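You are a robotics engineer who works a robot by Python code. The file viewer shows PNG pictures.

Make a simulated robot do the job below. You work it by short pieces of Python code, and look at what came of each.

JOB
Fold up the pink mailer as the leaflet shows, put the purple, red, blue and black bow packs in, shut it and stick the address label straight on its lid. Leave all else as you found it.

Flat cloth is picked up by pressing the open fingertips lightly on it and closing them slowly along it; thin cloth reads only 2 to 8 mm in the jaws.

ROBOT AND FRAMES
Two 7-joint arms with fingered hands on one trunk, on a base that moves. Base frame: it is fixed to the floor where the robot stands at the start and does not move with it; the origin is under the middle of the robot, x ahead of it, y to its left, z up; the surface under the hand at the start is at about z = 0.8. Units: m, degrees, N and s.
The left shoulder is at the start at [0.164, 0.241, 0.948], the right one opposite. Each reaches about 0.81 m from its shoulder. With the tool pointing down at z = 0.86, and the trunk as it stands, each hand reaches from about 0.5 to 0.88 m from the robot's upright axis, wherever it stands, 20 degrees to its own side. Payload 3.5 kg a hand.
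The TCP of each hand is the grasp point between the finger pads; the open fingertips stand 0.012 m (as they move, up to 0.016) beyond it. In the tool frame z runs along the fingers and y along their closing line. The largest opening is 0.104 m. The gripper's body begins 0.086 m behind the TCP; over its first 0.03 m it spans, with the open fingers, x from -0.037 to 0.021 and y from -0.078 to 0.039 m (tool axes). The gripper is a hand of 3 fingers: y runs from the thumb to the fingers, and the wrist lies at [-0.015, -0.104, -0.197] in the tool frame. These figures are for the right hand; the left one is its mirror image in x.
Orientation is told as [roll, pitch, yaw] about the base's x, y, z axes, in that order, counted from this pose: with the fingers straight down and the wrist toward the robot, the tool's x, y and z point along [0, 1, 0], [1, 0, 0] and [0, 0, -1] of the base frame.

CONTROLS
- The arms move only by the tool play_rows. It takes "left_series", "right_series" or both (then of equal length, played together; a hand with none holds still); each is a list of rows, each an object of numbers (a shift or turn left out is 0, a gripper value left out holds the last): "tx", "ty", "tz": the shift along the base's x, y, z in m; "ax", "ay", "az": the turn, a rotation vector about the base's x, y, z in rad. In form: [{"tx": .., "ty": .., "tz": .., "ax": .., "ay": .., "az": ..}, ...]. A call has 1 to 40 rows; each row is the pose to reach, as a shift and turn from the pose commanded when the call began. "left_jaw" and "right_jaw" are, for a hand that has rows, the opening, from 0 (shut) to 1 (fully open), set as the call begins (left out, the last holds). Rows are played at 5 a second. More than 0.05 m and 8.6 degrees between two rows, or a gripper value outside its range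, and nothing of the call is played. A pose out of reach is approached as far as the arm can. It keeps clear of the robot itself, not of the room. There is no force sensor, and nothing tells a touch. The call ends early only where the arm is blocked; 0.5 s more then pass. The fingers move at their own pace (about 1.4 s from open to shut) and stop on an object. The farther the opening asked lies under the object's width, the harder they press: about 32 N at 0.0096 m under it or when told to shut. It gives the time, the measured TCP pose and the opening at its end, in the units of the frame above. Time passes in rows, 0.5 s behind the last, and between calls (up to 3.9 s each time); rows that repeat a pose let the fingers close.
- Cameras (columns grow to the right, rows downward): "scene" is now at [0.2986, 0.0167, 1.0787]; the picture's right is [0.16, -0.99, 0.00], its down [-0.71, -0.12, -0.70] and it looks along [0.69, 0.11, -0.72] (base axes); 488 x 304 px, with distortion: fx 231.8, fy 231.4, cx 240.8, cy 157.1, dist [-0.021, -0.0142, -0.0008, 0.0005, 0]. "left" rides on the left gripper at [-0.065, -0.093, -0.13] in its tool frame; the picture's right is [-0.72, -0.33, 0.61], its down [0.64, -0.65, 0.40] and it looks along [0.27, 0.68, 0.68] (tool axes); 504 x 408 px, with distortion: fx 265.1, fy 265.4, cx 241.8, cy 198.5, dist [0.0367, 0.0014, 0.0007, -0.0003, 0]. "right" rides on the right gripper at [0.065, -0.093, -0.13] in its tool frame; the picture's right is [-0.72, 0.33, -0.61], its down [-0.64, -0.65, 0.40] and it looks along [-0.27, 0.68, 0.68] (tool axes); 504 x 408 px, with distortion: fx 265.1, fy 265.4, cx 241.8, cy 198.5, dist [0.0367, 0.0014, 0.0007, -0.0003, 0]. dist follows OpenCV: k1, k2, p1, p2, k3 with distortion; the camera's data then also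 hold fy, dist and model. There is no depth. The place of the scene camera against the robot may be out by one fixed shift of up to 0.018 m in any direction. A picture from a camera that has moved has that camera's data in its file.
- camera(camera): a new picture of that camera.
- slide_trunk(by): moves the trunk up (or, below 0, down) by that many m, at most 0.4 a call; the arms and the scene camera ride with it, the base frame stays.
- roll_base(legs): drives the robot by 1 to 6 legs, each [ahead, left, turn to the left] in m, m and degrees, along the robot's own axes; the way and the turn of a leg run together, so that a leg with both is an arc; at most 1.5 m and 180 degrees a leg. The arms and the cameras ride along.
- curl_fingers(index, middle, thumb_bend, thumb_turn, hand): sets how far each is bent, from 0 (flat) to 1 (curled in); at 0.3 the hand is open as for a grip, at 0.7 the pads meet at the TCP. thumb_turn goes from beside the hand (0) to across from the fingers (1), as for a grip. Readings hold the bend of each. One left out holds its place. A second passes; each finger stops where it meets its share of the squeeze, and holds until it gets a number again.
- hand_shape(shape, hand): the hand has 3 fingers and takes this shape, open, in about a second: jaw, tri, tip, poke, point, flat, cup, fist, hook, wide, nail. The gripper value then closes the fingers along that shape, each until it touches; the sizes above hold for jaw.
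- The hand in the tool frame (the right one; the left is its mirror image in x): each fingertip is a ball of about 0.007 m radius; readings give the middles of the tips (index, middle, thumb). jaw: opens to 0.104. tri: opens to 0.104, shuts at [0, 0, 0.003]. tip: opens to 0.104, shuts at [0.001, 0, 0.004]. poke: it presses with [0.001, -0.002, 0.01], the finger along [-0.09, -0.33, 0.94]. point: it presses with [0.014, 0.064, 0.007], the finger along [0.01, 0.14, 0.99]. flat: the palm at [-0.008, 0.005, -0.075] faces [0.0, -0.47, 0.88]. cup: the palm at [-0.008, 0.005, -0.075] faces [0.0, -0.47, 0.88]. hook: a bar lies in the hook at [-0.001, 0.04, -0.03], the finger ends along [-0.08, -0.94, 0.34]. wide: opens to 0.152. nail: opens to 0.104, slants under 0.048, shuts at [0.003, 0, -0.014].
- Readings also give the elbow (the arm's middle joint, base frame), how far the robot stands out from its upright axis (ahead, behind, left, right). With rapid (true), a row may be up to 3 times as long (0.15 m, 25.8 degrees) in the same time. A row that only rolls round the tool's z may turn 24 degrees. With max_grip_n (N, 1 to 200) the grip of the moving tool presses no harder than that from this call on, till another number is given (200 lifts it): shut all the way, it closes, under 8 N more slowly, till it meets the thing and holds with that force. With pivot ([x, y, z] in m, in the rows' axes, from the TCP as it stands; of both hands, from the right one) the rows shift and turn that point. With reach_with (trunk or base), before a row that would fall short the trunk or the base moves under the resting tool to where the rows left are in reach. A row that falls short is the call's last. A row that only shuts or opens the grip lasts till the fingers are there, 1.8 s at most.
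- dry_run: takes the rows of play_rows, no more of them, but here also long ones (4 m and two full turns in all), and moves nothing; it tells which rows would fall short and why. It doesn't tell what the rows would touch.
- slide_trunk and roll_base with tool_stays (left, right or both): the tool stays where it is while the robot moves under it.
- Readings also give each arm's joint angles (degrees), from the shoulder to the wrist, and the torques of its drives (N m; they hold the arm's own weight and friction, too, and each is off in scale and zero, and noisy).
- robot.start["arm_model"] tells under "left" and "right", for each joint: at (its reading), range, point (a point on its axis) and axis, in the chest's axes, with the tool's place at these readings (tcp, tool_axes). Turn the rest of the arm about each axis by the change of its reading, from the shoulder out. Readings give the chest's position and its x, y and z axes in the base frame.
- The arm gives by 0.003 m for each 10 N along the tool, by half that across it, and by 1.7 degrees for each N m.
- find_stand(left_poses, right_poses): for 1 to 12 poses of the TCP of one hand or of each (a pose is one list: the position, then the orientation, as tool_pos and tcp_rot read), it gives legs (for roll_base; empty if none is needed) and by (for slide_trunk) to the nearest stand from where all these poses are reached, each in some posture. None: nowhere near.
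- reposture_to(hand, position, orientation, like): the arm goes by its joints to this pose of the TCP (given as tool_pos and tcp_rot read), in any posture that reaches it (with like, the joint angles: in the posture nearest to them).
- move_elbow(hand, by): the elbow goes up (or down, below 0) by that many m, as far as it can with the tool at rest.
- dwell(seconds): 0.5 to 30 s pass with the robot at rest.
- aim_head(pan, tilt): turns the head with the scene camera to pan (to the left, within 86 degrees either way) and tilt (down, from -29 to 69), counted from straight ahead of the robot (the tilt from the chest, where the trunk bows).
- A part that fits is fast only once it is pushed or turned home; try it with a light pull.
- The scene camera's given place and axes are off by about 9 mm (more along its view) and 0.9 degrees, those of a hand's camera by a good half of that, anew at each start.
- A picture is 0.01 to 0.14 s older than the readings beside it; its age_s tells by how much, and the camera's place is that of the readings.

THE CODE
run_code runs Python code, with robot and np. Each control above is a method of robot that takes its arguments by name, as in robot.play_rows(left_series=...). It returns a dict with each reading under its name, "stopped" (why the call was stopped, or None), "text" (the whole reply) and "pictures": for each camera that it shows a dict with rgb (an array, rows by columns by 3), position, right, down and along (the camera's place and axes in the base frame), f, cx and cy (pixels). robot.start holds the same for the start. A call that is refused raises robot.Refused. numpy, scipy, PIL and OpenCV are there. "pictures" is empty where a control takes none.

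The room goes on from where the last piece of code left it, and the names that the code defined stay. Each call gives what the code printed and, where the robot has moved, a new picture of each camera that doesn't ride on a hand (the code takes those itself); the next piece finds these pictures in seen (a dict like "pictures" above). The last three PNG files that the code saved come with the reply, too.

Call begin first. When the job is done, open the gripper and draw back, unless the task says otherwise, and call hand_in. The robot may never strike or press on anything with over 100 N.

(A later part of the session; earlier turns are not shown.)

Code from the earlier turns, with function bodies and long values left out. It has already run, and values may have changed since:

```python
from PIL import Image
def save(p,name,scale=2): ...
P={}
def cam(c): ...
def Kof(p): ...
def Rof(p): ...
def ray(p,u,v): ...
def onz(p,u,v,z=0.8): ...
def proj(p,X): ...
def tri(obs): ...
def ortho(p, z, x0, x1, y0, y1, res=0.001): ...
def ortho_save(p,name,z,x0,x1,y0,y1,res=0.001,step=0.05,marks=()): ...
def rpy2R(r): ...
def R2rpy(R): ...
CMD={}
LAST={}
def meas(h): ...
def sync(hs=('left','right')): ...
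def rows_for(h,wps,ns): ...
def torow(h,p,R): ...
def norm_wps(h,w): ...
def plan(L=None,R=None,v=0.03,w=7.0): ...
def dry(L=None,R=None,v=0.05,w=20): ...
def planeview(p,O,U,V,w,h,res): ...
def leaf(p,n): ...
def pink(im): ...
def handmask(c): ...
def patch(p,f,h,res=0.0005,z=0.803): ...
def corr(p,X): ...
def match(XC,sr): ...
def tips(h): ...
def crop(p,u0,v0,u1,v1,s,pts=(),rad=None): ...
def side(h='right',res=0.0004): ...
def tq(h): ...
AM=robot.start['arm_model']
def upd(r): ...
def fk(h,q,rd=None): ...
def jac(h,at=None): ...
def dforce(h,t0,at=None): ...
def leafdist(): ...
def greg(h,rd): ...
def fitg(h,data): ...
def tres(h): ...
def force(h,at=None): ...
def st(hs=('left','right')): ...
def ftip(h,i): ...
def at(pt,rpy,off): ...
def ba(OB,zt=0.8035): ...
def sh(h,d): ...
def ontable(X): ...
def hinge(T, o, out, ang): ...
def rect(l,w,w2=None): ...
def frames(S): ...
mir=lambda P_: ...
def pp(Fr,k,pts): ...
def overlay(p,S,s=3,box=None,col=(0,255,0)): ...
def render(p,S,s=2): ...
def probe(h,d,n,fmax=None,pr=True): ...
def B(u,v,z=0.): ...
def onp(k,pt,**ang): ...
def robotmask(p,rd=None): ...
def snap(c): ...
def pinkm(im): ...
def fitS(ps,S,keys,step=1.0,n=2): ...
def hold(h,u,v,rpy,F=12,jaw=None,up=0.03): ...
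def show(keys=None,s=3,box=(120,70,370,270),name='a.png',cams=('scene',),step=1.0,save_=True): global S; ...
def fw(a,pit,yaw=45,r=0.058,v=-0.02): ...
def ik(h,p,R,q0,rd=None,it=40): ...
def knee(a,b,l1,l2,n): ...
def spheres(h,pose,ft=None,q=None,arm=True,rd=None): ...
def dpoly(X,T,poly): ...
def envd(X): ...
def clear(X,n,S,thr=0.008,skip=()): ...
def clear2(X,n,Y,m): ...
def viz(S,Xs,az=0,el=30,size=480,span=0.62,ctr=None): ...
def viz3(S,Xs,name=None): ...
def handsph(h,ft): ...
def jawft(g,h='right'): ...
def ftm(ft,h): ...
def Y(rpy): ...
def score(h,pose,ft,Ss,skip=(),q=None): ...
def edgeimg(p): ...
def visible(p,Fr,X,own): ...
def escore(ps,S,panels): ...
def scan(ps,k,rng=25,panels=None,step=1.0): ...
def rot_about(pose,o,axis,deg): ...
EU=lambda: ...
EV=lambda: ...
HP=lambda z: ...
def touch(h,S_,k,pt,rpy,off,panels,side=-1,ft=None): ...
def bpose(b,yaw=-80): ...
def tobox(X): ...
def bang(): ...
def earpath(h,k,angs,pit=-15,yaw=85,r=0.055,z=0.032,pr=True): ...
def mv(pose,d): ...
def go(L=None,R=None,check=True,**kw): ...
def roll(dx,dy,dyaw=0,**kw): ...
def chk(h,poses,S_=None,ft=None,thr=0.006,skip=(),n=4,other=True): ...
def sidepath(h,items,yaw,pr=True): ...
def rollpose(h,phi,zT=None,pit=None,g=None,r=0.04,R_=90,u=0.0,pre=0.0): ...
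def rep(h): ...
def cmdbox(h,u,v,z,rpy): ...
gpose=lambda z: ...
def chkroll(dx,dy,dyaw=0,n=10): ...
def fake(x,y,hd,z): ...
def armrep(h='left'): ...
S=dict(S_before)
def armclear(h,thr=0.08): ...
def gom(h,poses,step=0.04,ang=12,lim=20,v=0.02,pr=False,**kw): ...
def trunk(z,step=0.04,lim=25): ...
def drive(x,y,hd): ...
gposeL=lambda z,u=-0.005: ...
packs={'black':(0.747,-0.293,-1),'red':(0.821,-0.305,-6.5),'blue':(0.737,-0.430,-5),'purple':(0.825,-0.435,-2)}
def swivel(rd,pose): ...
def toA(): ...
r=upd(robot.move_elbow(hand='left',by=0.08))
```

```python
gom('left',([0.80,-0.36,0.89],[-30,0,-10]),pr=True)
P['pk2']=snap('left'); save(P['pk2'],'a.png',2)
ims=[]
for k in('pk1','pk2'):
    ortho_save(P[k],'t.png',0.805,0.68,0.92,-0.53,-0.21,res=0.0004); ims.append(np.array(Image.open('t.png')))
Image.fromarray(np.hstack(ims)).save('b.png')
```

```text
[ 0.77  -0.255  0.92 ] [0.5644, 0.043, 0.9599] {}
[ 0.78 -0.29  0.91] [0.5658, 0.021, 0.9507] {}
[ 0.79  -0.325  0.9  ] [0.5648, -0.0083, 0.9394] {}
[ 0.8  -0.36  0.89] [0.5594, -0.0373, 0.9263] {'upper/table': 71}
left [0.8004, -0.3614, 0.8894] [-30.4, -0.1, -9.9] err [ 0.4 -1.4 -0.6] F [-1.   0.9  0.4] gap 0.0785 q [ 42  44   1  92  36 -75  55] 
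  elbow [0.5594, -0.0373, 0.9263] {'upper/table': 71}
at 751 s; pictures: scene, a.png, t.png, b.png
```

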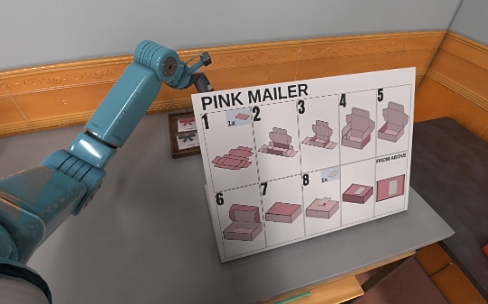

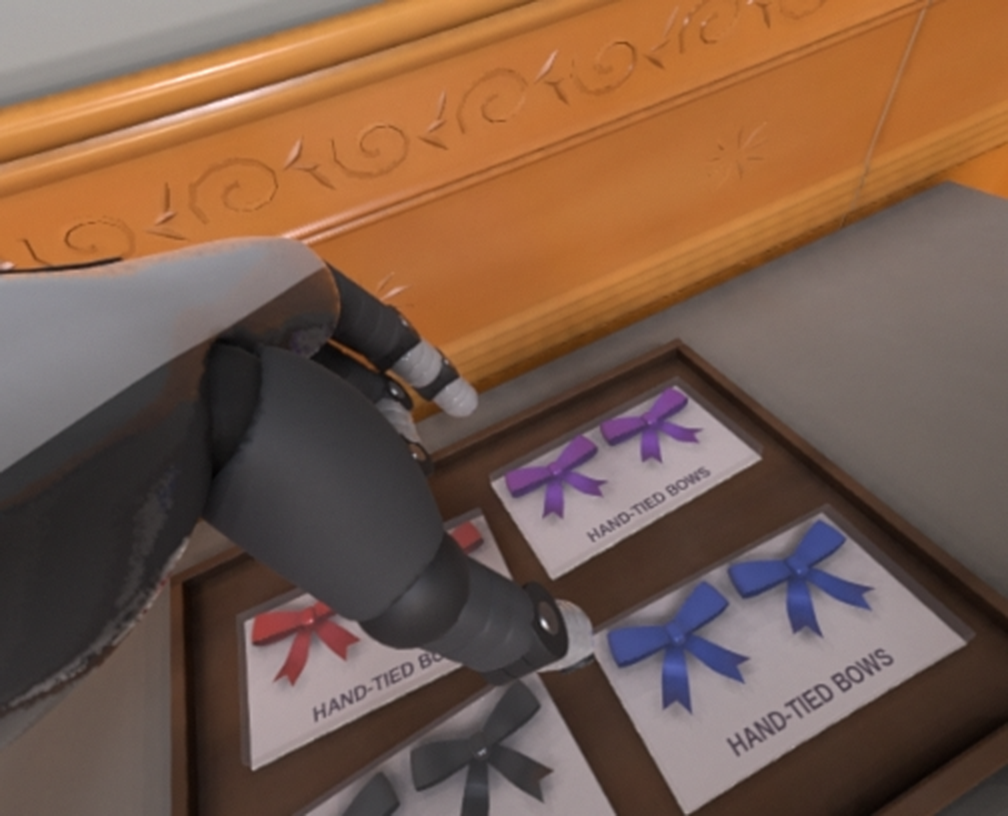

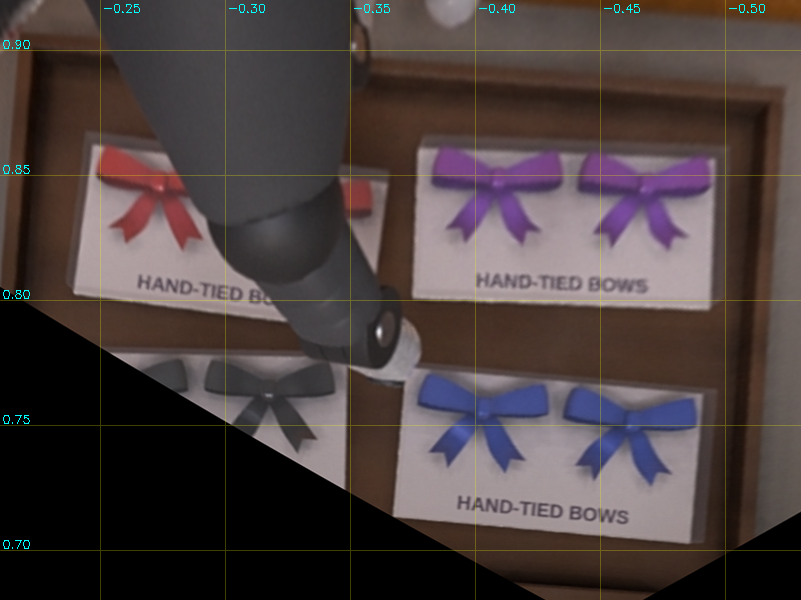

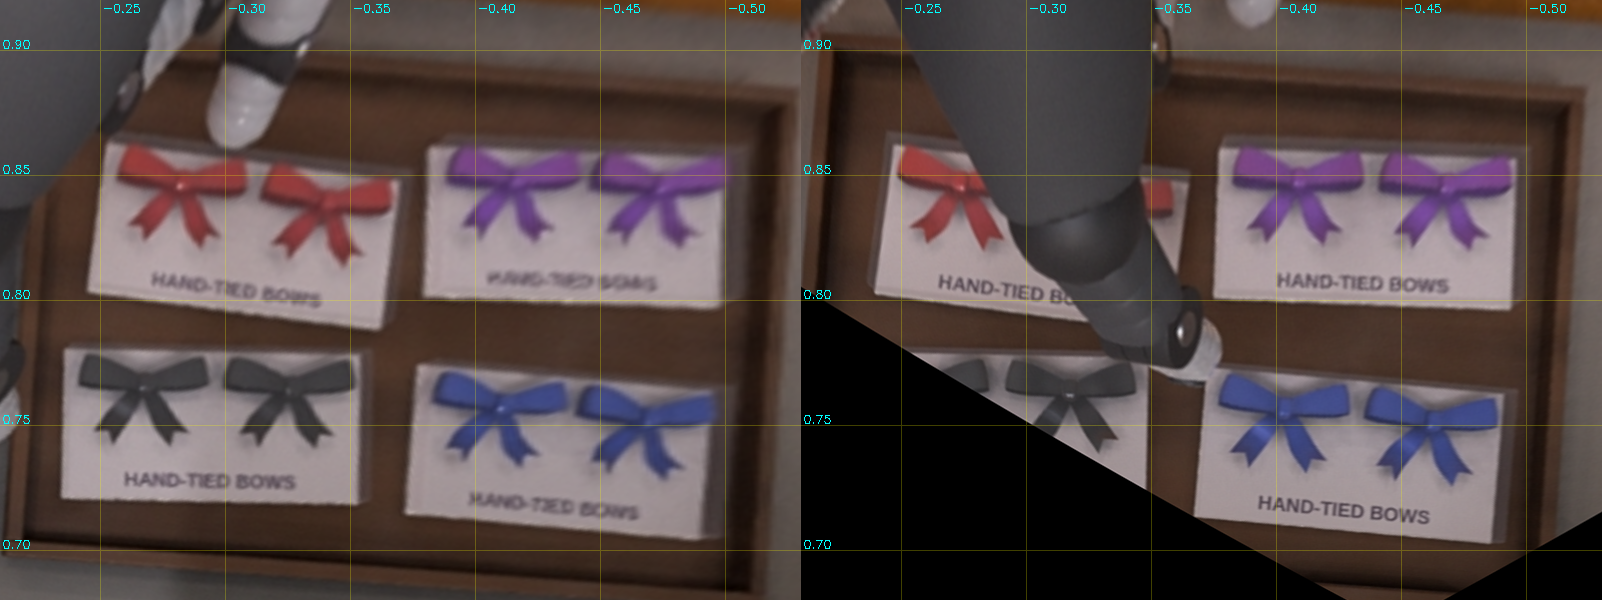

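```python
a,b=P['pk1'],P['pk2']
for nm,u1,u2 in[('purple FL',(605,339),(553,578)),('purple FR',(667,222),(761,457)),('blue FL',(745,376),(686,812)),('blue FR',(811,237),(966,643)),('red FL',(514,518),(252,769)),('purple top BR',(599,203),(682,376)),('blue top FR',(814,226),(976,635)),('tray BR',(578,184),(679,341)),('blue knot',(693,315),(677,637))]:
    X,e=tri([(a,u1[0]/2-.25,u1[1]/2-.25),(b,u2[0]/2-.25,u2[1]/2-.25)]); print(nm,X,e)
ortho_save(P['pk2'],'a.png',0.809,0.68,0.92,-0.53,-0.21,res=0.0003,step=0.02)
```

```text
purple FL [ 0.7986 -0.3746  0.8106] [array([-0.2, -0.1]), array([0.2, 0.4])]
purple FR [ 0.7984 -0.497   0.8005] [array([-0.1, -0.1]), array([0.2, 0.2])]
blue FL [ 0.7137 -0.3665  0.8133] [array([-0.1, -0. ]), array([0.2, 0.2])]
blue FR [ 0.7036 -0.4809  0.8117] [array([ 0.6, -0.1]), array([-1. , -0.6])]
red FL [ 0.7996 -0.243   0.814 ] [array([0.1, 0.1]), array([-0.1, -0.2])]
purple top BR [ 0.849  -0.4927  0.818 ] [array([-0.8, -0.7]), array([0.6, 1.4])]
blue top FR [ 0.7036 -0.479   0.822 ] [array([ 0.4, -0. ]), array([-0.6, -0.4])]
tray BR [ 0.8731 -0.5121  0.8174] [array([0.1, 0. ]), array([-0. , -0.1])]
blue knot [ 0.7516 -0.3986  0.8189] [array([-0.6, -0.2]), array([0.8, 0.9])]
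at 751 s; pictures: a.png
```

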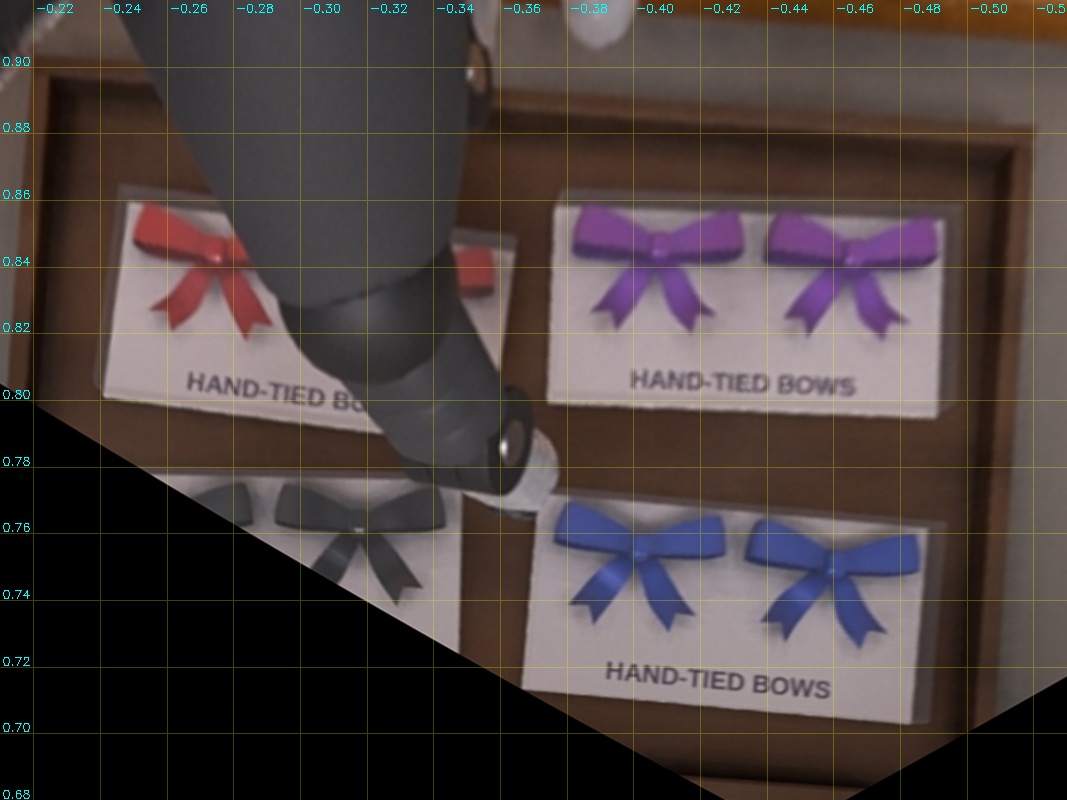

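```python
packs={'black':(0.749,-0.291,-1),'red':(0.8225,-0.302,-7),'blue':(0.738,-0.427,-5),'purple':(0.827,-0.433,-2)}
def pk(k,z,roll=-30): return at([packs[k][0],packs[k][1],z],[roll,0,packs[k][2]],[0,0,0.004])
gom('left',pk('purple',0.84),lj=0.68); print(tips('left'))
a=overlay(snap('left'),None,2,(130,130,400,400))
go(L=pk('purple',0.825),v=0.008,quiet=True)
probe('left',[0,0,-0.0015],9,2.2)
b=overlay(snap('left'),None,2,(130,130,400,400)); Image.fromarray(np.hstack([a,b])).save('a.png'); armrep()
```

```text
left [0.8262, -0.432, 0.844] [-30.2, -0.4, -2.1] err [-0.9 -1.   0.5] F [-1.5  1.6  1.2] gap 0.0713 q [ 53  33  -9  74  20 -67  61] 
  elbow [0.5519, -0.1097, 0.9238] {'upper/table': 68}
[[ 0.8673 -0.4356  0.8411]
 [ 0.8242 -0.4     0.8806]
 [ 0.7825 -0.4318  0.8406]]
l [ 0.8271 -0.431   0.827 ] [-0.5 -0.4  0.9] F [-2.1  2.2  2. ] idx [ 0.8677 -0.435   0.825 ] th [ 0.7829 -0.4312  0.8245]
l [ 0.8271 -0.431   0.8255] [ 0.2 -0.2  1.4] F [-2.4  2.4  2.5] idx [ 0.8684 -0.4348  0.824 ] th [ 0.7836 -0.431   0.8235]
left elbow [0.5489, -0.1076, 0.9206] {'idxtip/wall': 33, 'midtip/wall': 55, 'palm/wall': 56, 'idx/wall': 33, 'mid/wall': 49}
at 755 s; pictures: scene, a.png
```

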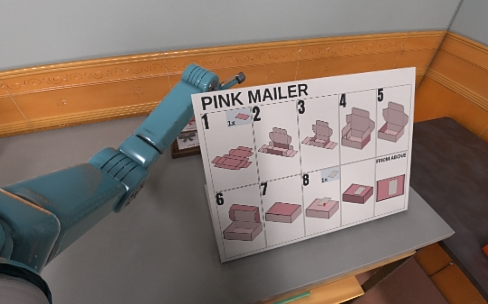

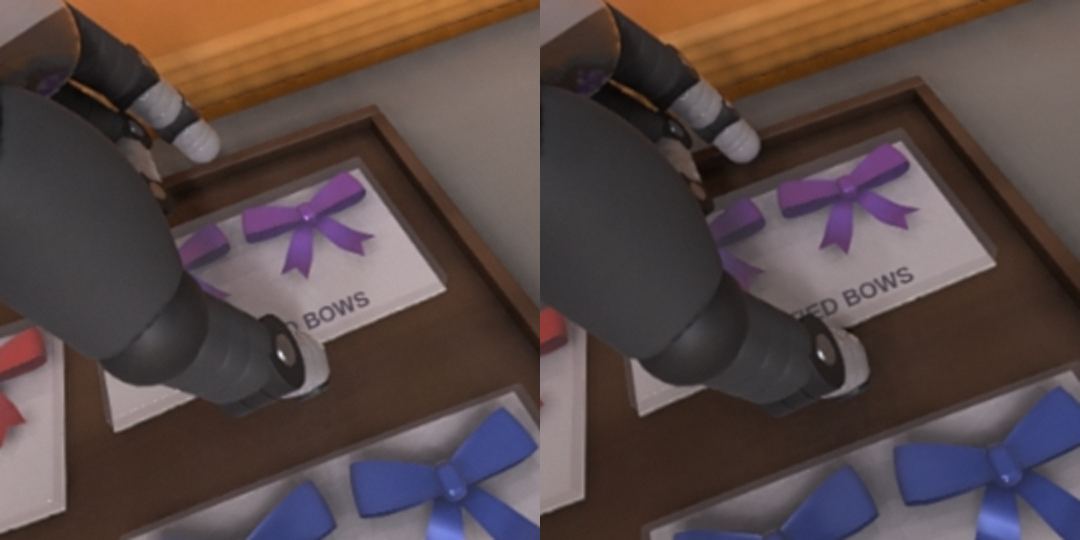

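```python
def probe2(h,d,n,df,base=None):
    u=np.array(d)/np.linalg.norm(d); base=-force(h)@u if base is None else base
    for i in range(n):
        go(**{h[0].upper():sh(h,d)},quiet=True,zmin=0.79,check=False); f=-force(h)@u-base
        if f>df: break
    print(h,'probe',i+1,'steps df %.1f'%f,'tips',np.round(tips(h)[[0,2]],4).tolist()); return f>df
probe2('left',[0,0,-0.0015],9,2.0,base=2.2)
go(L=sh('left',[0,0,0.001]),quiet=True,check=False)
go(L=(None,None),lj=0.0,max_grip_n=7,hold=4); print(tips('left'))
a=overlay(snap('left'),None,2,(130,130,400,400))
go(L=sh('left',[0,0,0.03]),v=0.008); print(tips('left'))
b=overlay(snap('left'),None,2,(130,130,400,400)); Image.fromarray(np.hstack([a,b])).save('a.png')
```

```text
left probe 5 steps df 2.6 tips [[0.868, -0.4343, 0.8167], [0.7825, -0.4302, 0.8182]]
left [0.8272, -0.4309, 0.8201] [-30.2, -0.2, -2.2] err [0.1 0.1 1.1] F [-2.9  2.   4.5] gap 0.0523 q [ 51  32  -9  72  19 -64  61] 
[[ 0.8578 -0.4336  0.8175]
 [ 0.8253 -0.3965  0.8607]
 [ 0.7897 -0.4323  0.818 ]]
left [0.8274, -0.4299, 0.8488] [-30.2, -0.3, -2.1] err [ 0.3  1.1 -0.2] F [-1.7  1.9  1.5] gap 0.0515 q [ 53  33  -8  74  20 -68  61] 
[[ 0.858  -0.4325  0.8462]
 [ 0.8255 -0.3923  0.8948]
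 [ 0.7913 -0.4304  0.8459]]
at 761 s; pictures: scene, a.png
```

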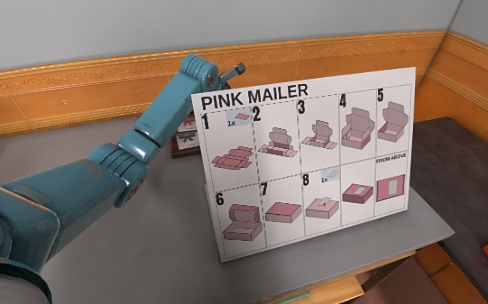

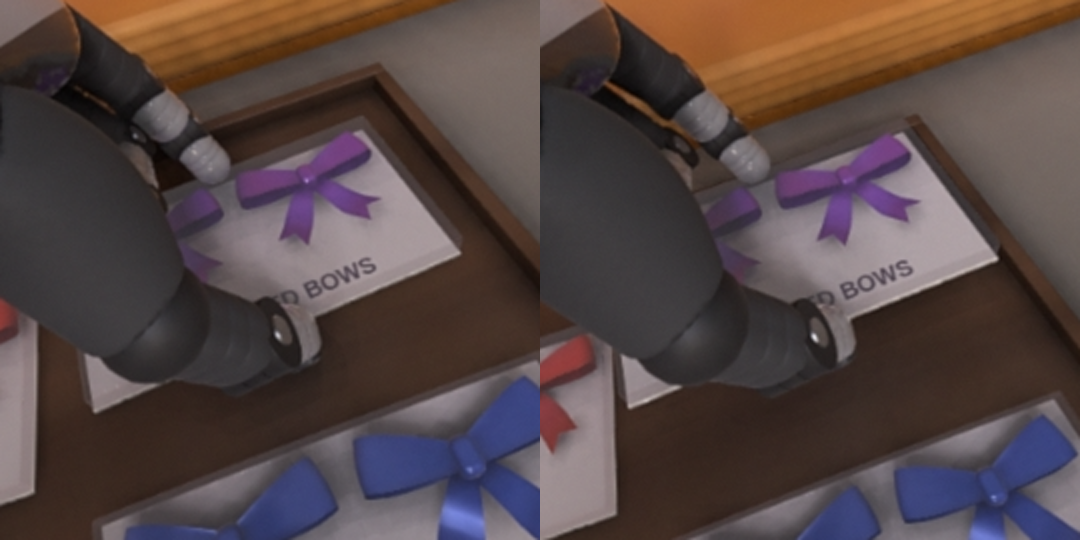

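```python
def outA():
    gom('left',[(CMD['left'][0]*[1,1,0]+[0,0,0.885],None),([0.76,-0.21,0.96],[-30,0,-35])])
def toB():
    trunk(1.31,step=0.11)
    x,y,hd=LAST['robot x, y, heading']
    drive(-0.16,-0.05,hd); drive(-0.16,-0.05,-25); drive(-0.16,0.40,-25)
outA(); print(LAST['left_finger_gap'])
toB(); st(); armrep()
upd(robot.aim_head(pan=25,tilt=50)); save(snap('left'),'a.png',1)
```

```text
left [0.7594, -0.2107, 0.9607] [-30.3, -0.1, -34.9] err [-0.6 -0.7  0.7] F [ 0.4 -0.3 -0.5] gap 0.052 q [ 21  56  36  98  72 -90  22] 
  elbow [0.5522, 0.0576, 0.9521] {}
0.052
chest [0.0731, -0.1289, 1.3085]
roll clear {}
base [-0.1601, -0.052, -54.7] None
roll clear {}
base [-0.162, -0.0514, -24.6] None
roll clear {}
base [-0.1649, 0.4049, -23.6] None
left [0.4877, 0.6785, 1.1649] [-30.3, -0.1, -4.0] err [0. 0. 0.] F [ 0.5 -0.2 -0.9] gap 0.0517 q [ 26  59  17  87  72 -82  21] 
right [0.0729, -0.0602, 1.2427] [-0.1, -15.0, 7.2] err [0. 0. 0.] F [-0.9 -0.8  0.3] gap 0.0397 q [ 50 100 -30 126 105 -48   1] leaf 0.53
left elbow [0.1525, 0.8162, 1.1856] {}
at 781 s; pictures: scene, a.png
```

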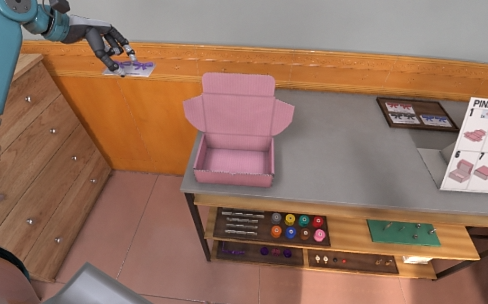

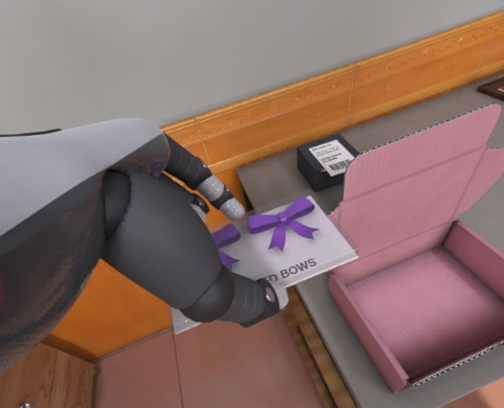

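```python
drive(-0.16,0.30,-24)
gom('left',(B(-0.03,0.02,0.36),Y([-30,0,0])),step=0.06)
trunk(1.14,step=0.06)
upd(robot.aim_head(pan=30,tilt=45))
S0_=dict(S); show(['x','y','yaw'],box=(130,30,370,260),s=3)
Image.fromarray(overlay(snap('left'),S,2)).save('b.png')
pp_=lambda z,u=0.0,v=0.0:at(B(u,v,z),Y([-30,0,0]),[0,0,0.004])
chk('left',[pp_(0.1),pp_(0.012)],thr=0.015)
```

```text
roll clear {}
base [-0.1599, 0.3003, -23.9] None
left [0.443, 0.4416, 1.1622] [-30.1, -0.2, -2.9] err [ 0.7 -0.7  0.2] F [ 0.2  0.1 -0.7] gap 0.0517 q [ 27  53   6 112  60 -84  48] 
  elbow [0.1634, 0.6867, 1.1541] {}
chest [-0.0982, 0.2733, 1.14]
{'x': 0.4698, 'y': 0.4207, 'yaw': -3.0, 'F': 87.0, 'FL': 90.0, 'FR': 90.0, 'B': 89.0, 'lid': -6.0, 'DL': 0.0, 'BL': 90.0, 'BR': 90.0, 'R': 90.0, 'R1': 90.0, 'R2': 90.0, 'L': 90.0, 'L1': 90.0, 'L2': 90.0}
left clear {'idxtip/base': 3, 'thtip/base': 4, 'idxtip/table': 6, 'thtip/table': 7} arms (533, 'upper', 'upper')
at 791 s; pictures: scene, a.png, b.png
```

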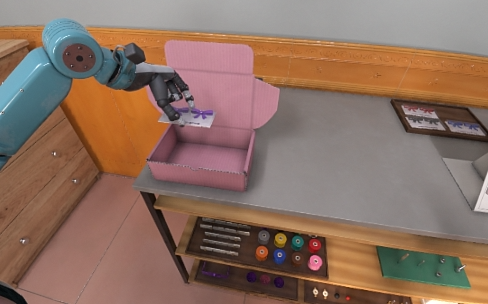

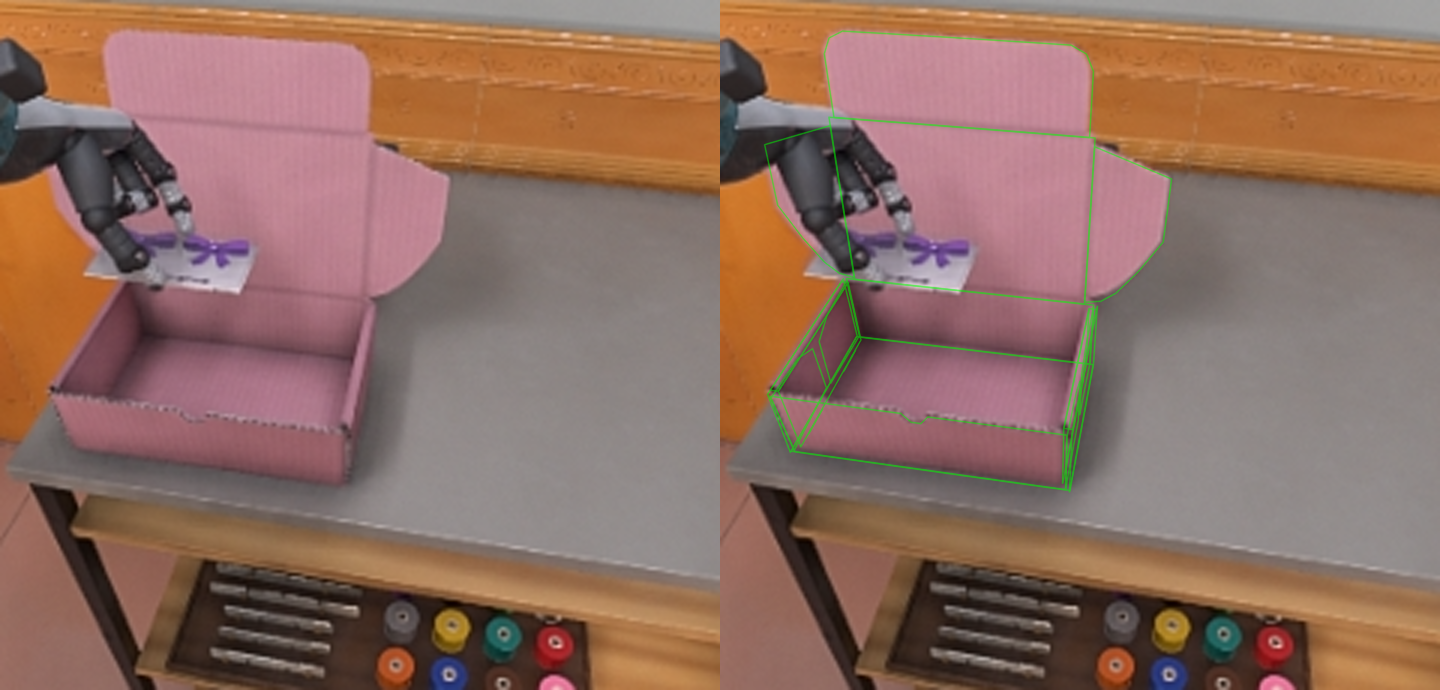

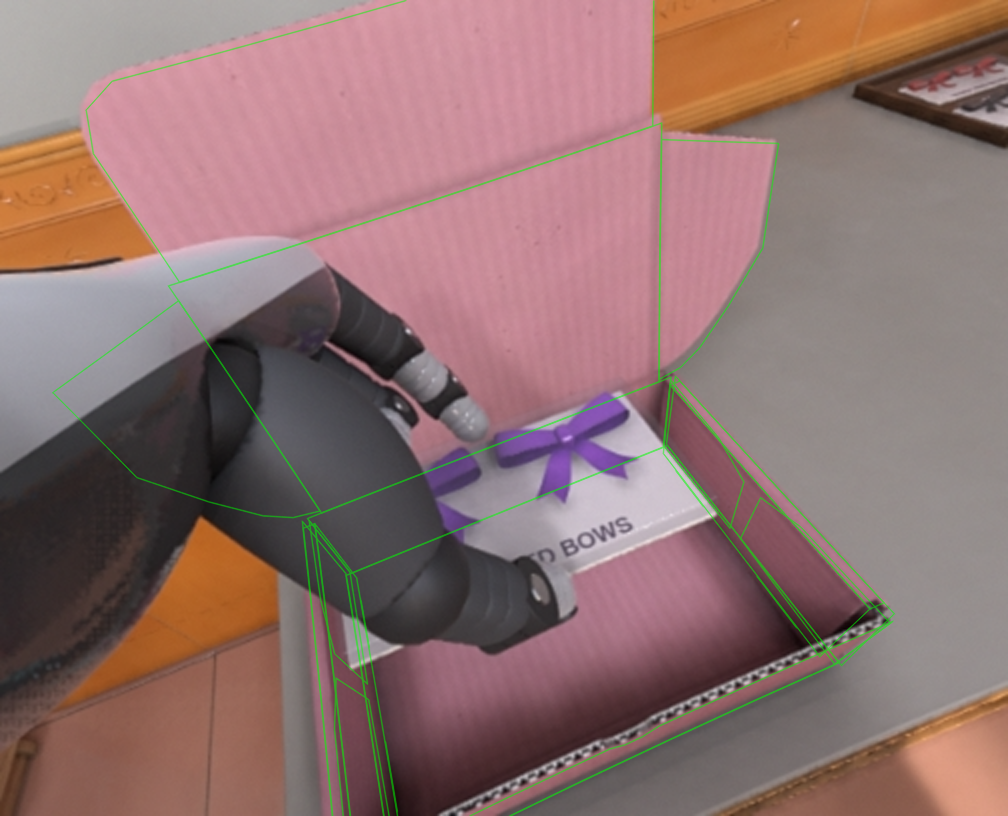

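```python
def place(z0,u=0.003,v=0.0):
    gom('left',[pp_(0.11,u,v),pp_(z0+0.012,u,v)],lim=8)
    probe2('left',[0,0,-0.002],9,1.8)
    go(L=(None,None),lj=0.68,quiet=True,hold=3,check=False)
    gom('left',[pp_(0.11,u,v),pp_(0.17,-0.03,0.02)],lim=8)
    Image.fromarray(np.hstack([overlay(snap('left'),None,2,(130,100,480,408)),overlay(snap('scene'),None,4,(150,70,300,224))])).save('a.png')
place(0.011)
```

```text
left [0.475, 0.4229, 0.8267] [-30.3, -0.3, -3.0] err [ 2.1  0.4 -1.8] F [-0.1  0.3  0.2] gap 0.0515 q [ 12  51   1 107  52 -56  44] 
  elbow [0.1407, 0.6872, 0.9435] {'flange/F': 43, 'flange/L1': 49, 'flange/L2': 49, 'flange/FL': 52}
left probe 4 steps df 2.5 tips [[0.5074, 0.4193, 0.8167], [0.4396, 0.4221, 0.8185]]
left [0.4426, 0.4462, 0.976] [-30.2, -0.3, -3.0] err [1.6 2.  0.5] F [0.3 0.1 0. ] gap 0.0702 q [ 12  62  19 122  67 -74  53] 
  elbow [0.1577, 0.7214, 0.9999] {'flange/F': 66, 'flange/L1': 71, 'flange/L2': 71, 'flange/FL': 74}
at 805 s; pictures: scene, a.png
```

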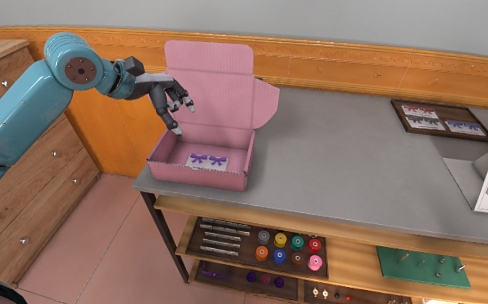

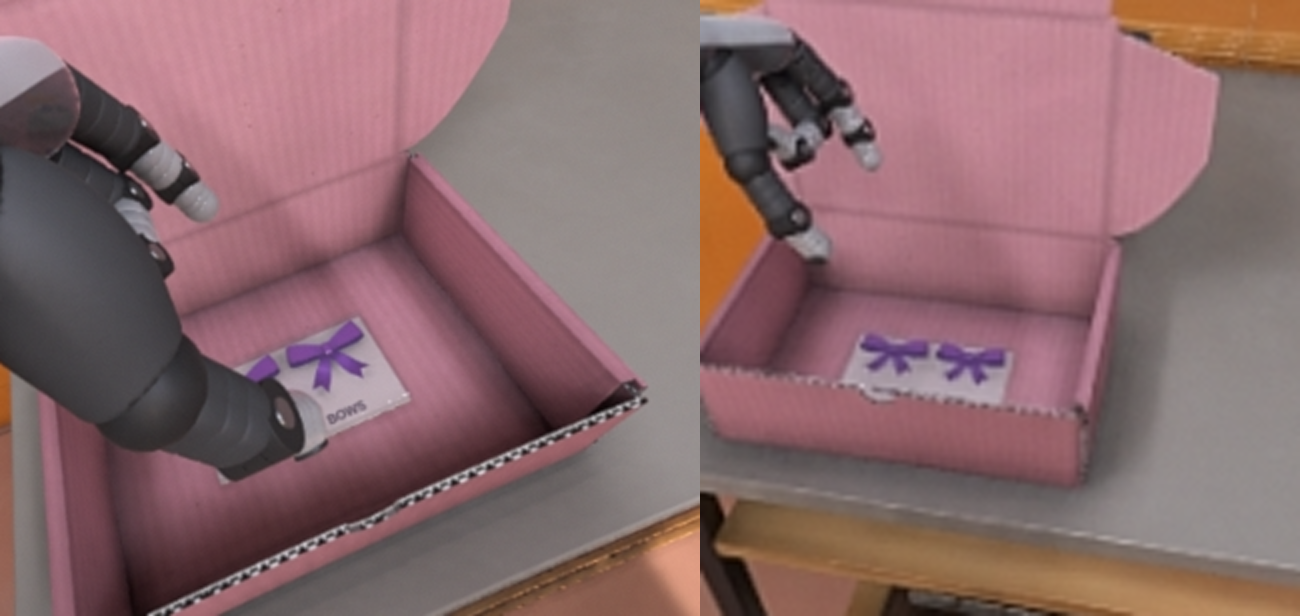

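```python
def toA():
    trunk(1.31,step=0.2)
    gom('left',sh('left',[0,0,max(0,1.18-CMD['left'][0][2])]),step=0.06)
    drive(-0.16,-0.08,LAST['robot x, y, heading'][2]); drive(-0.16,-0.08,-55); drive(0.06,-0.11,-55)
    gom('left',([0.74,-0.17,1.17],[-30,0,-35]),step=0.06,v=0.03)
    trunk(1.105,step=0.07)
    upd(robot.aim_head(pan=35,tilt=45))
def lookpack(k):
    x,y,a=packs[k]
    gom('left',([x-0.02,y+0.07,0.885],[-30,0,-12]))
    p=snap('left'); P['pk_'+k]=p; ortho_save(p,'a.png',0.808,x-0.09,x+0.09,y-0.13,y+0.11,res=0.00025,step=0.02,marks=[(x,y)])
toA(); lookpack('red')
```

```text
chest [-0.1382, 0.2917, 1.3085]
left [0.4428, 0.4469, 1.181] [-30.2, -0.2, -3.0] err [-0.5  1.8  1. ] F [ 0.1  0.  -0.1] gap 0.0702 q [ 28  64   0 112  68 -77  53] 
  elbow [0.1609, 0.7192, 1.2002] {}
roll clear {}
base [-0.1551, -0.0774, -23.7] None
roll clear {}
base [-0.1588, -0.0761, -55.6] None
roll clear {}
base [0.0584, -0.111, -55.9] None
left [0.7402, -0.1696, 1.1696] [-30.4, -0.3, -35.3] err [ 0.2  0.4 -0.4] F [ 0.2 -1.7 -1.1] gap 0.0702 q [  4  64  35  94  80 -81  22] 
  elbow [0.5234, 0.1253, 1.189] {}
chest [0.1029, -0.1787, 1.1055]
left [0.8018, -0.232, 0.8846] [-30.1, -0.5, -12.0] err [-0.7 -0.  -0.4] F [-0.3  0.1 -0.1] gap 0.0702 q [ 16  48  32 101  49 -77  40] 
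  elbow [0.5268, 0.0441, 0.9125] {'upper/table': 55, 'fore/table': 68}
at 827 s; pictures: scene, a.png
```

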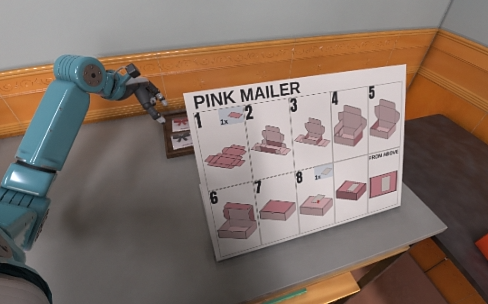

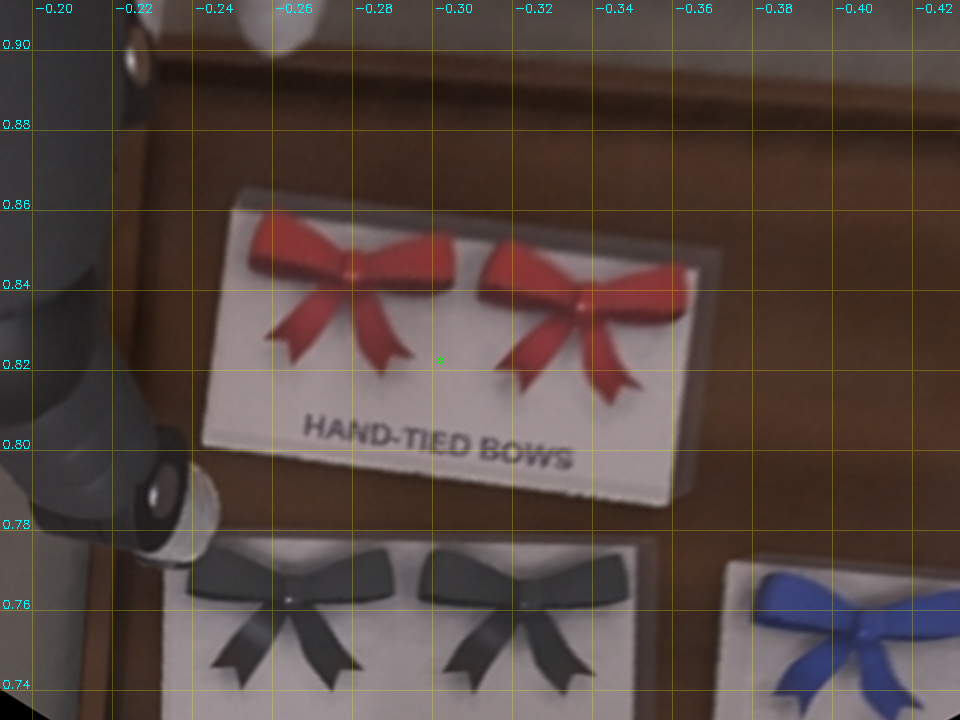

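```python
def pick(k,g=0.68,zlow=0.8125,fin=None):
    if LAST['left_elbow'][2]<0.97:
        r=upd(robot.move_elbow(hand='left',by=0.07)); sync(['left']); print(r['left_elbow'])
    gom('left',pk(k,0.84),lj=g)
    go(L=pk(k,0.8245),v=0.008,quiet=True)
    a=overlay(snap('left'),None,2,(130,130,400,400))
    probe2('left',[0,0,-0.0015],8,2.0)
    go(L=sh('left',[0,0,0.0007]),quiet=True,check=False)
    go(L=(None,None) if fin is None else sh('left',fin),lj=0.0,max_grip_n=7,hold=4,v=0.002); print(tips('left')[[0,2]])
    b=overlay(snap('left'),None,2,(130,130,400,400))
    go(L=sh('left',[0,0,0.03]),v=0.008)
    c=overlay(snap('left'),None,2,(130,130,400,400)); Image.fromarray(np.hstack([a,b,c])).save('a.png')
packs['red']=(0.829,-0.300,-7)
pick('red')
```

```text
[0.5436, 0.1032, 0.984]
left [0.832, -0.2986, 0.8446] [-29.8, 0.1, -7.1] err [ 2.8 -0.6  1.1] F [-1.6  1.4  1.1] gap 0.0702 q [ 26  63  -3  89  49 -56  63] 
  elbow [0.5696, 0.038, 0.9718] {}
left probe 7 steps df 3.4 tips [[0.8742, -0.3049, 0.8162], [0.789, -0.2956, 0.8173]]
left [0.8313, -0.3002, 0.8198] [-29.9, 0.0, -7.1] err [ 2.1 -2.2  1.6] F [-0.7 -0.3  3.1] gap 0.0529 q [ 25  61  -4  87  48 -53  62] 
[[ 0.8634 -0.3061  0.8163]
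 [ 0.7965 -0.2982  0.818 ]]
left [0.8304, -0.2981, 0.8494] [-29.9, 0.0, -7.1] err [ 1.2 -0.1  1.2] F [-0.6  0.5  0.3] gap 0.0519 q [ 26  63  -3  90  50 -56  63]
at 839 s; pictures: scene, a.png
```

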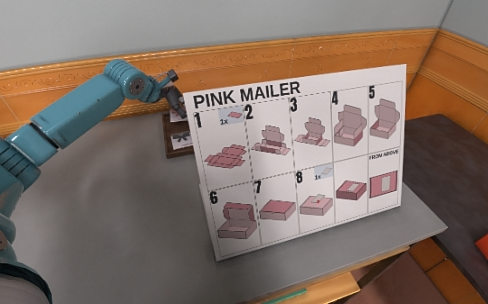

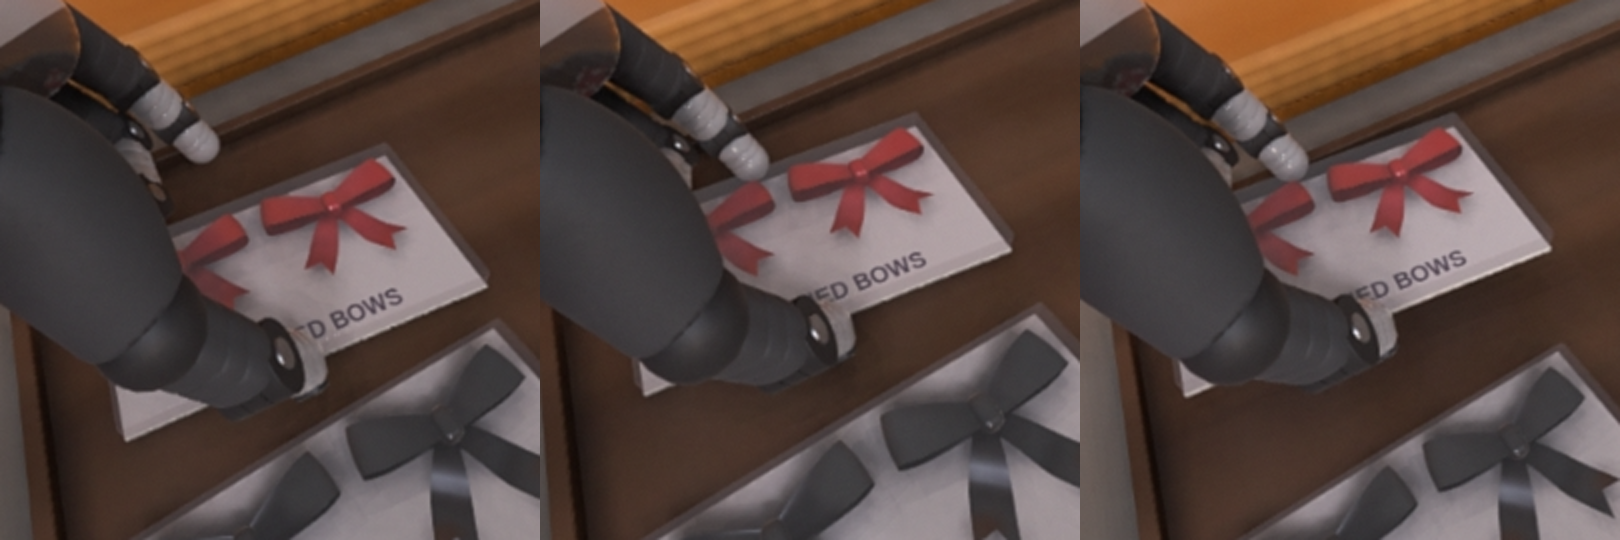

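```python
def toB():
    trunk(1.31,step=0.11)
    x,y,hd=LAST['robot x, y, heading']
    drive(-0.16,-0.05,hd); drive(-0.16,-0.05,-25); drive(-0.16,0.28,-25)
    assert LAST['left_finger_gap']>0.045
    gom('left',(B(-0.03,0.02,0.36),Y([-30,0,0])),step=0.06)
    trunk(1.14,step=0.09)
    upd(robot.aim_head(pan=30,tilt=45))
    show(['x','y','yaw'],box=(130,30,370,260),s=3,name='b.png')
    Image.fromarray(overlay(snap('left'),S,2)).save('c.png')
outA(); toB()
assert abs(S['x']-0.47)<0.012 and abs(S['y']-0.421)<0.012 and LAST['left_finger_gap']>0.045
place(0.024)
```

```text
left [0.7622, -0.2103, 0.9616] [-30.3, -0.1, -35.3] err [ 2.2 -0.3  1.6] F [ 0.6 -0.7 -0.8] gap 0.0521 q [  2  67  42  96  85 -76  23] 
  elbow [0.5486, 0.101, 0.9975] {}
chest [0.0695, -0.1295, 1.3116]
roll clear {}
base [-0.1595, -0.0447, -55.6] None
roll clear {}
base [-0.1661, -0.0498, -25.5] None
roll clear {}
base [-0.1551, 0.2804, -25.1] None
left [0.4393, 0.4414, 1.1624] [-30.2, -0.1, -2.9] err [-1.6 -0.8  0.4] F [ 0.4  0.1 -0.3] gap 0.0517 q [ 16  57  16 114  64 -81  47] 
  elbow [0.1539, 0.6878, 1.164] {}
chest [-0.0936, 0.2533, 1.1407]
{'x': 0.4703, 'y': 0.4205, 'yaw': -2.9, 'F': 87.0, 'FL': 90.0, 'FR': 90.0, 'B': 89.0, 'lid': -6.0, 'DL': 0.0, 'BL': 90.0, 'BR': 90.0, 'R': 90.0, 'R1': 90.0, 'R2': 90.0, 'L': 90.0, 'L1': 90.0, 'L2': 90.0}
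left [0.4752, 0.4206, 0.8397] [-30.3, 0.4, -3.0] err [ 1.8 -1.7 -1.8] F [-1.5  1.2  1.8] gap 0.0519 q [  6  47  13 109  55 -62  38] 
  elbow [0.1364, 0.6575, 0.9345] {'flange/F': 57, 'flange/L1': 62, 'flange/L2': 62, 'flange/FL': 65}
left probe 9 steps df 3.1 tips [[0.5062, 0.419, 0.8204], [0.4391, 0.4228, 0.8225]]
left [0.4439, 0.4432, 0.9745] [-30.2, 0.4, -2.8] err [ 2.4 -0.8 -1. ] F [ 0.2  0.2 -0.1] gap 0.0698 q [  8  57  29 122  67 -80  47] 
  elbow [0.1505, 0.6909, 0.9826] {'flange/F': 67, 'flange/L1': 72, 'flange/L2': 72, 'flange/L': 75}
at 876 s; pictures: scene, b.png, c.png, a.png
```

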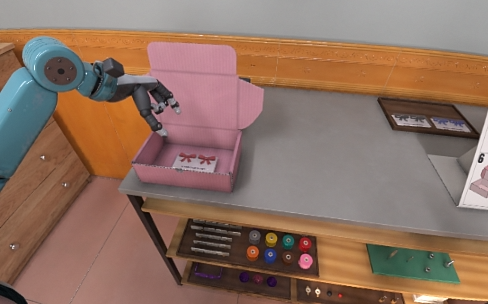

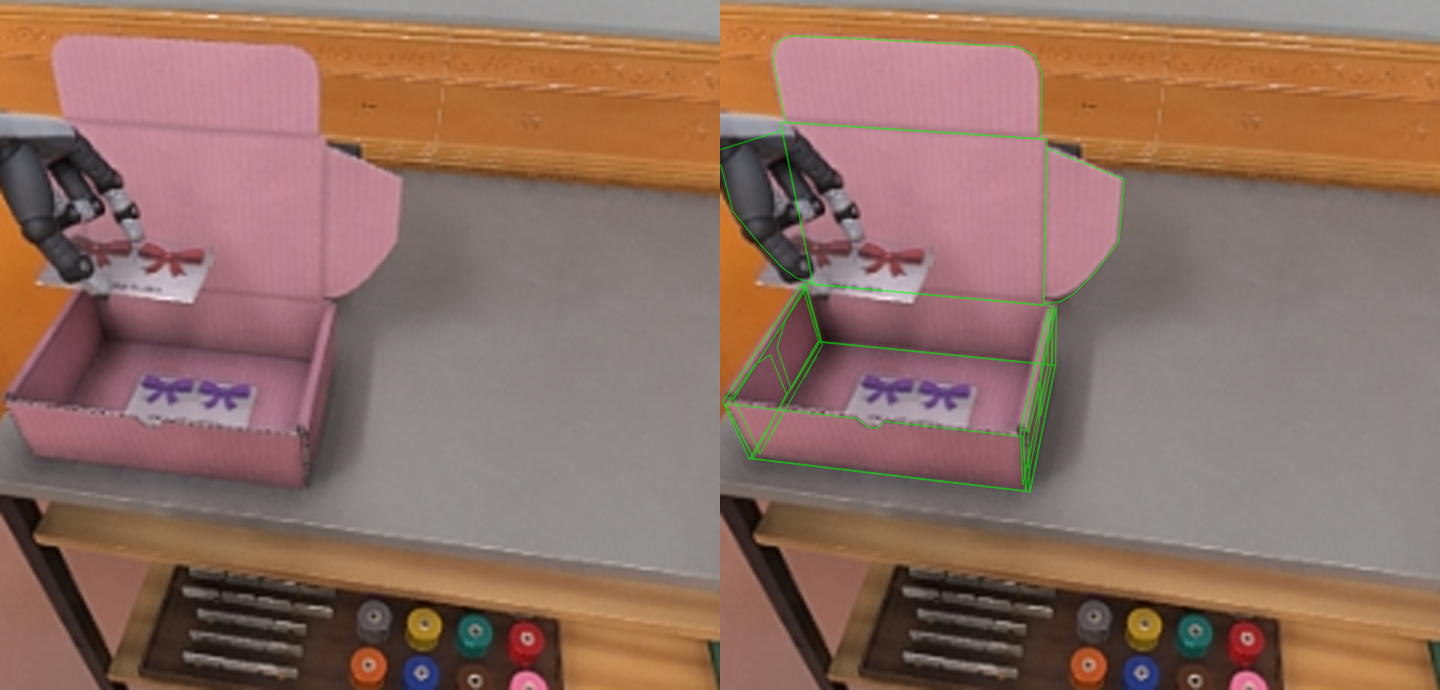

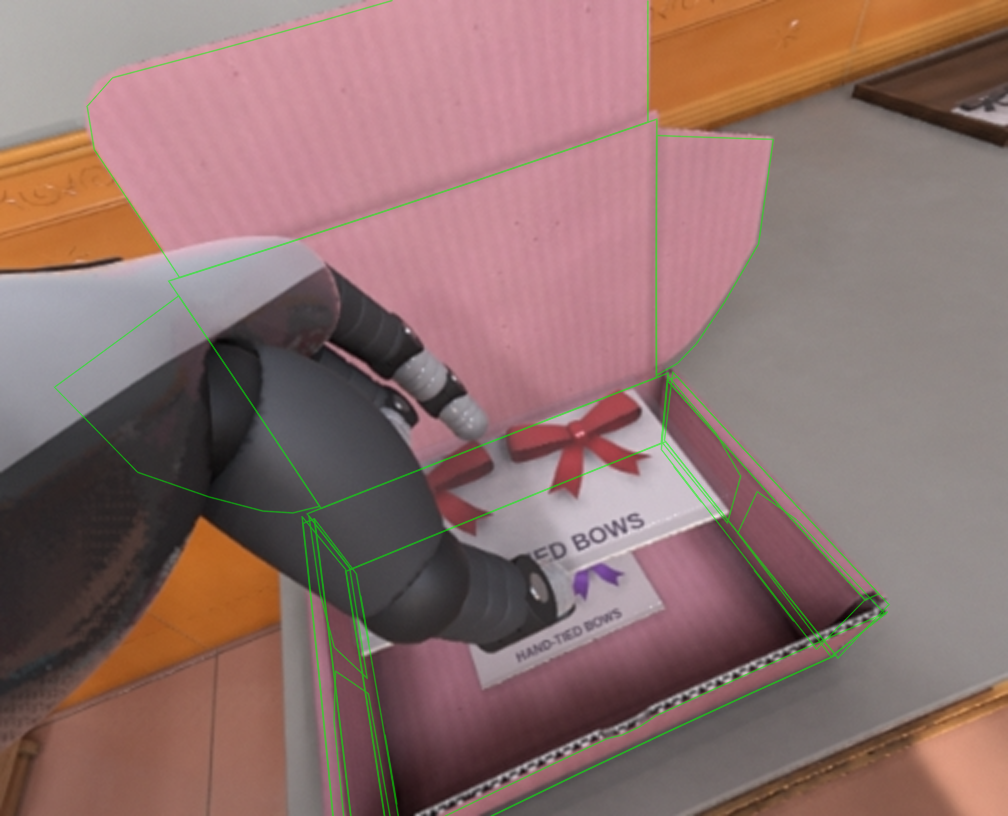

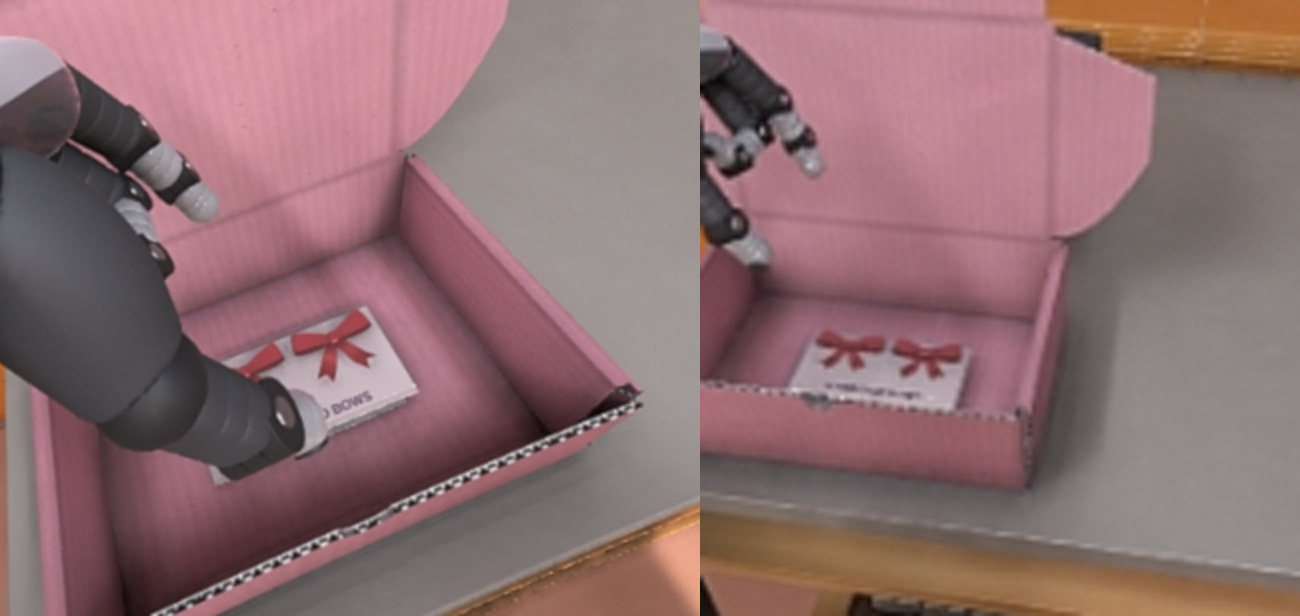

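```python
toA(); lookpack('blue'); armrep()
```

```text
chest [-0.1334, 0.2718, 1.3088]
left [0.4425, 0.4414, 1.1798] [-30.2, 0.5, -3.0] err [-1.5 -1.1 -0.2] F [-0.   0.1 -0.7] gap 0.0698 q [ 20  63  12 113  68 -80  50] 
  elbow [0.1634, 0.6996, 1.1873] {}
roll clear {}
base [-0.1603, -0.0771, -25.6] None
roll clear {}
base [-0.1599, -0.0792, -55.2] None
roll clear {}
base [0.0556, -0.1164, -55.0] None
left [0.7386, -0.1715, 1.1693] [-30.3, -0.1, -35.2] err [-1.4 -1.5 -0.7] F [-0.3  0.1 -0.3] gap 0.0698 q [  9  62  32  93  78 -82  22] 
  elbow [0.5245, 0.1224, 1.1853] {}
chest [0.1038, -0.1767, 1.1024]
left [0.7203, -0.3579, 0.8838] [-30.3, -0.3, -12.3] err [ 2.3 -0.9 -1.2] F [-0.9  1.1  0.4] gap 0.0698 q [ 30  44   4 112  34 -81  64] 
  elbow [0.5359, -0.0122, 0.9024] {'upper/table': 46, 'fore/table': 59, 'cam/leaflet': 66, 'wrist/leaflet': 66}
left elbow [0.5359, -0.0122, 0.9024] {'cam/leaflet': 66, 'wrist/leaflet': 66}
at 900 s; pictures: scene, a.png
```

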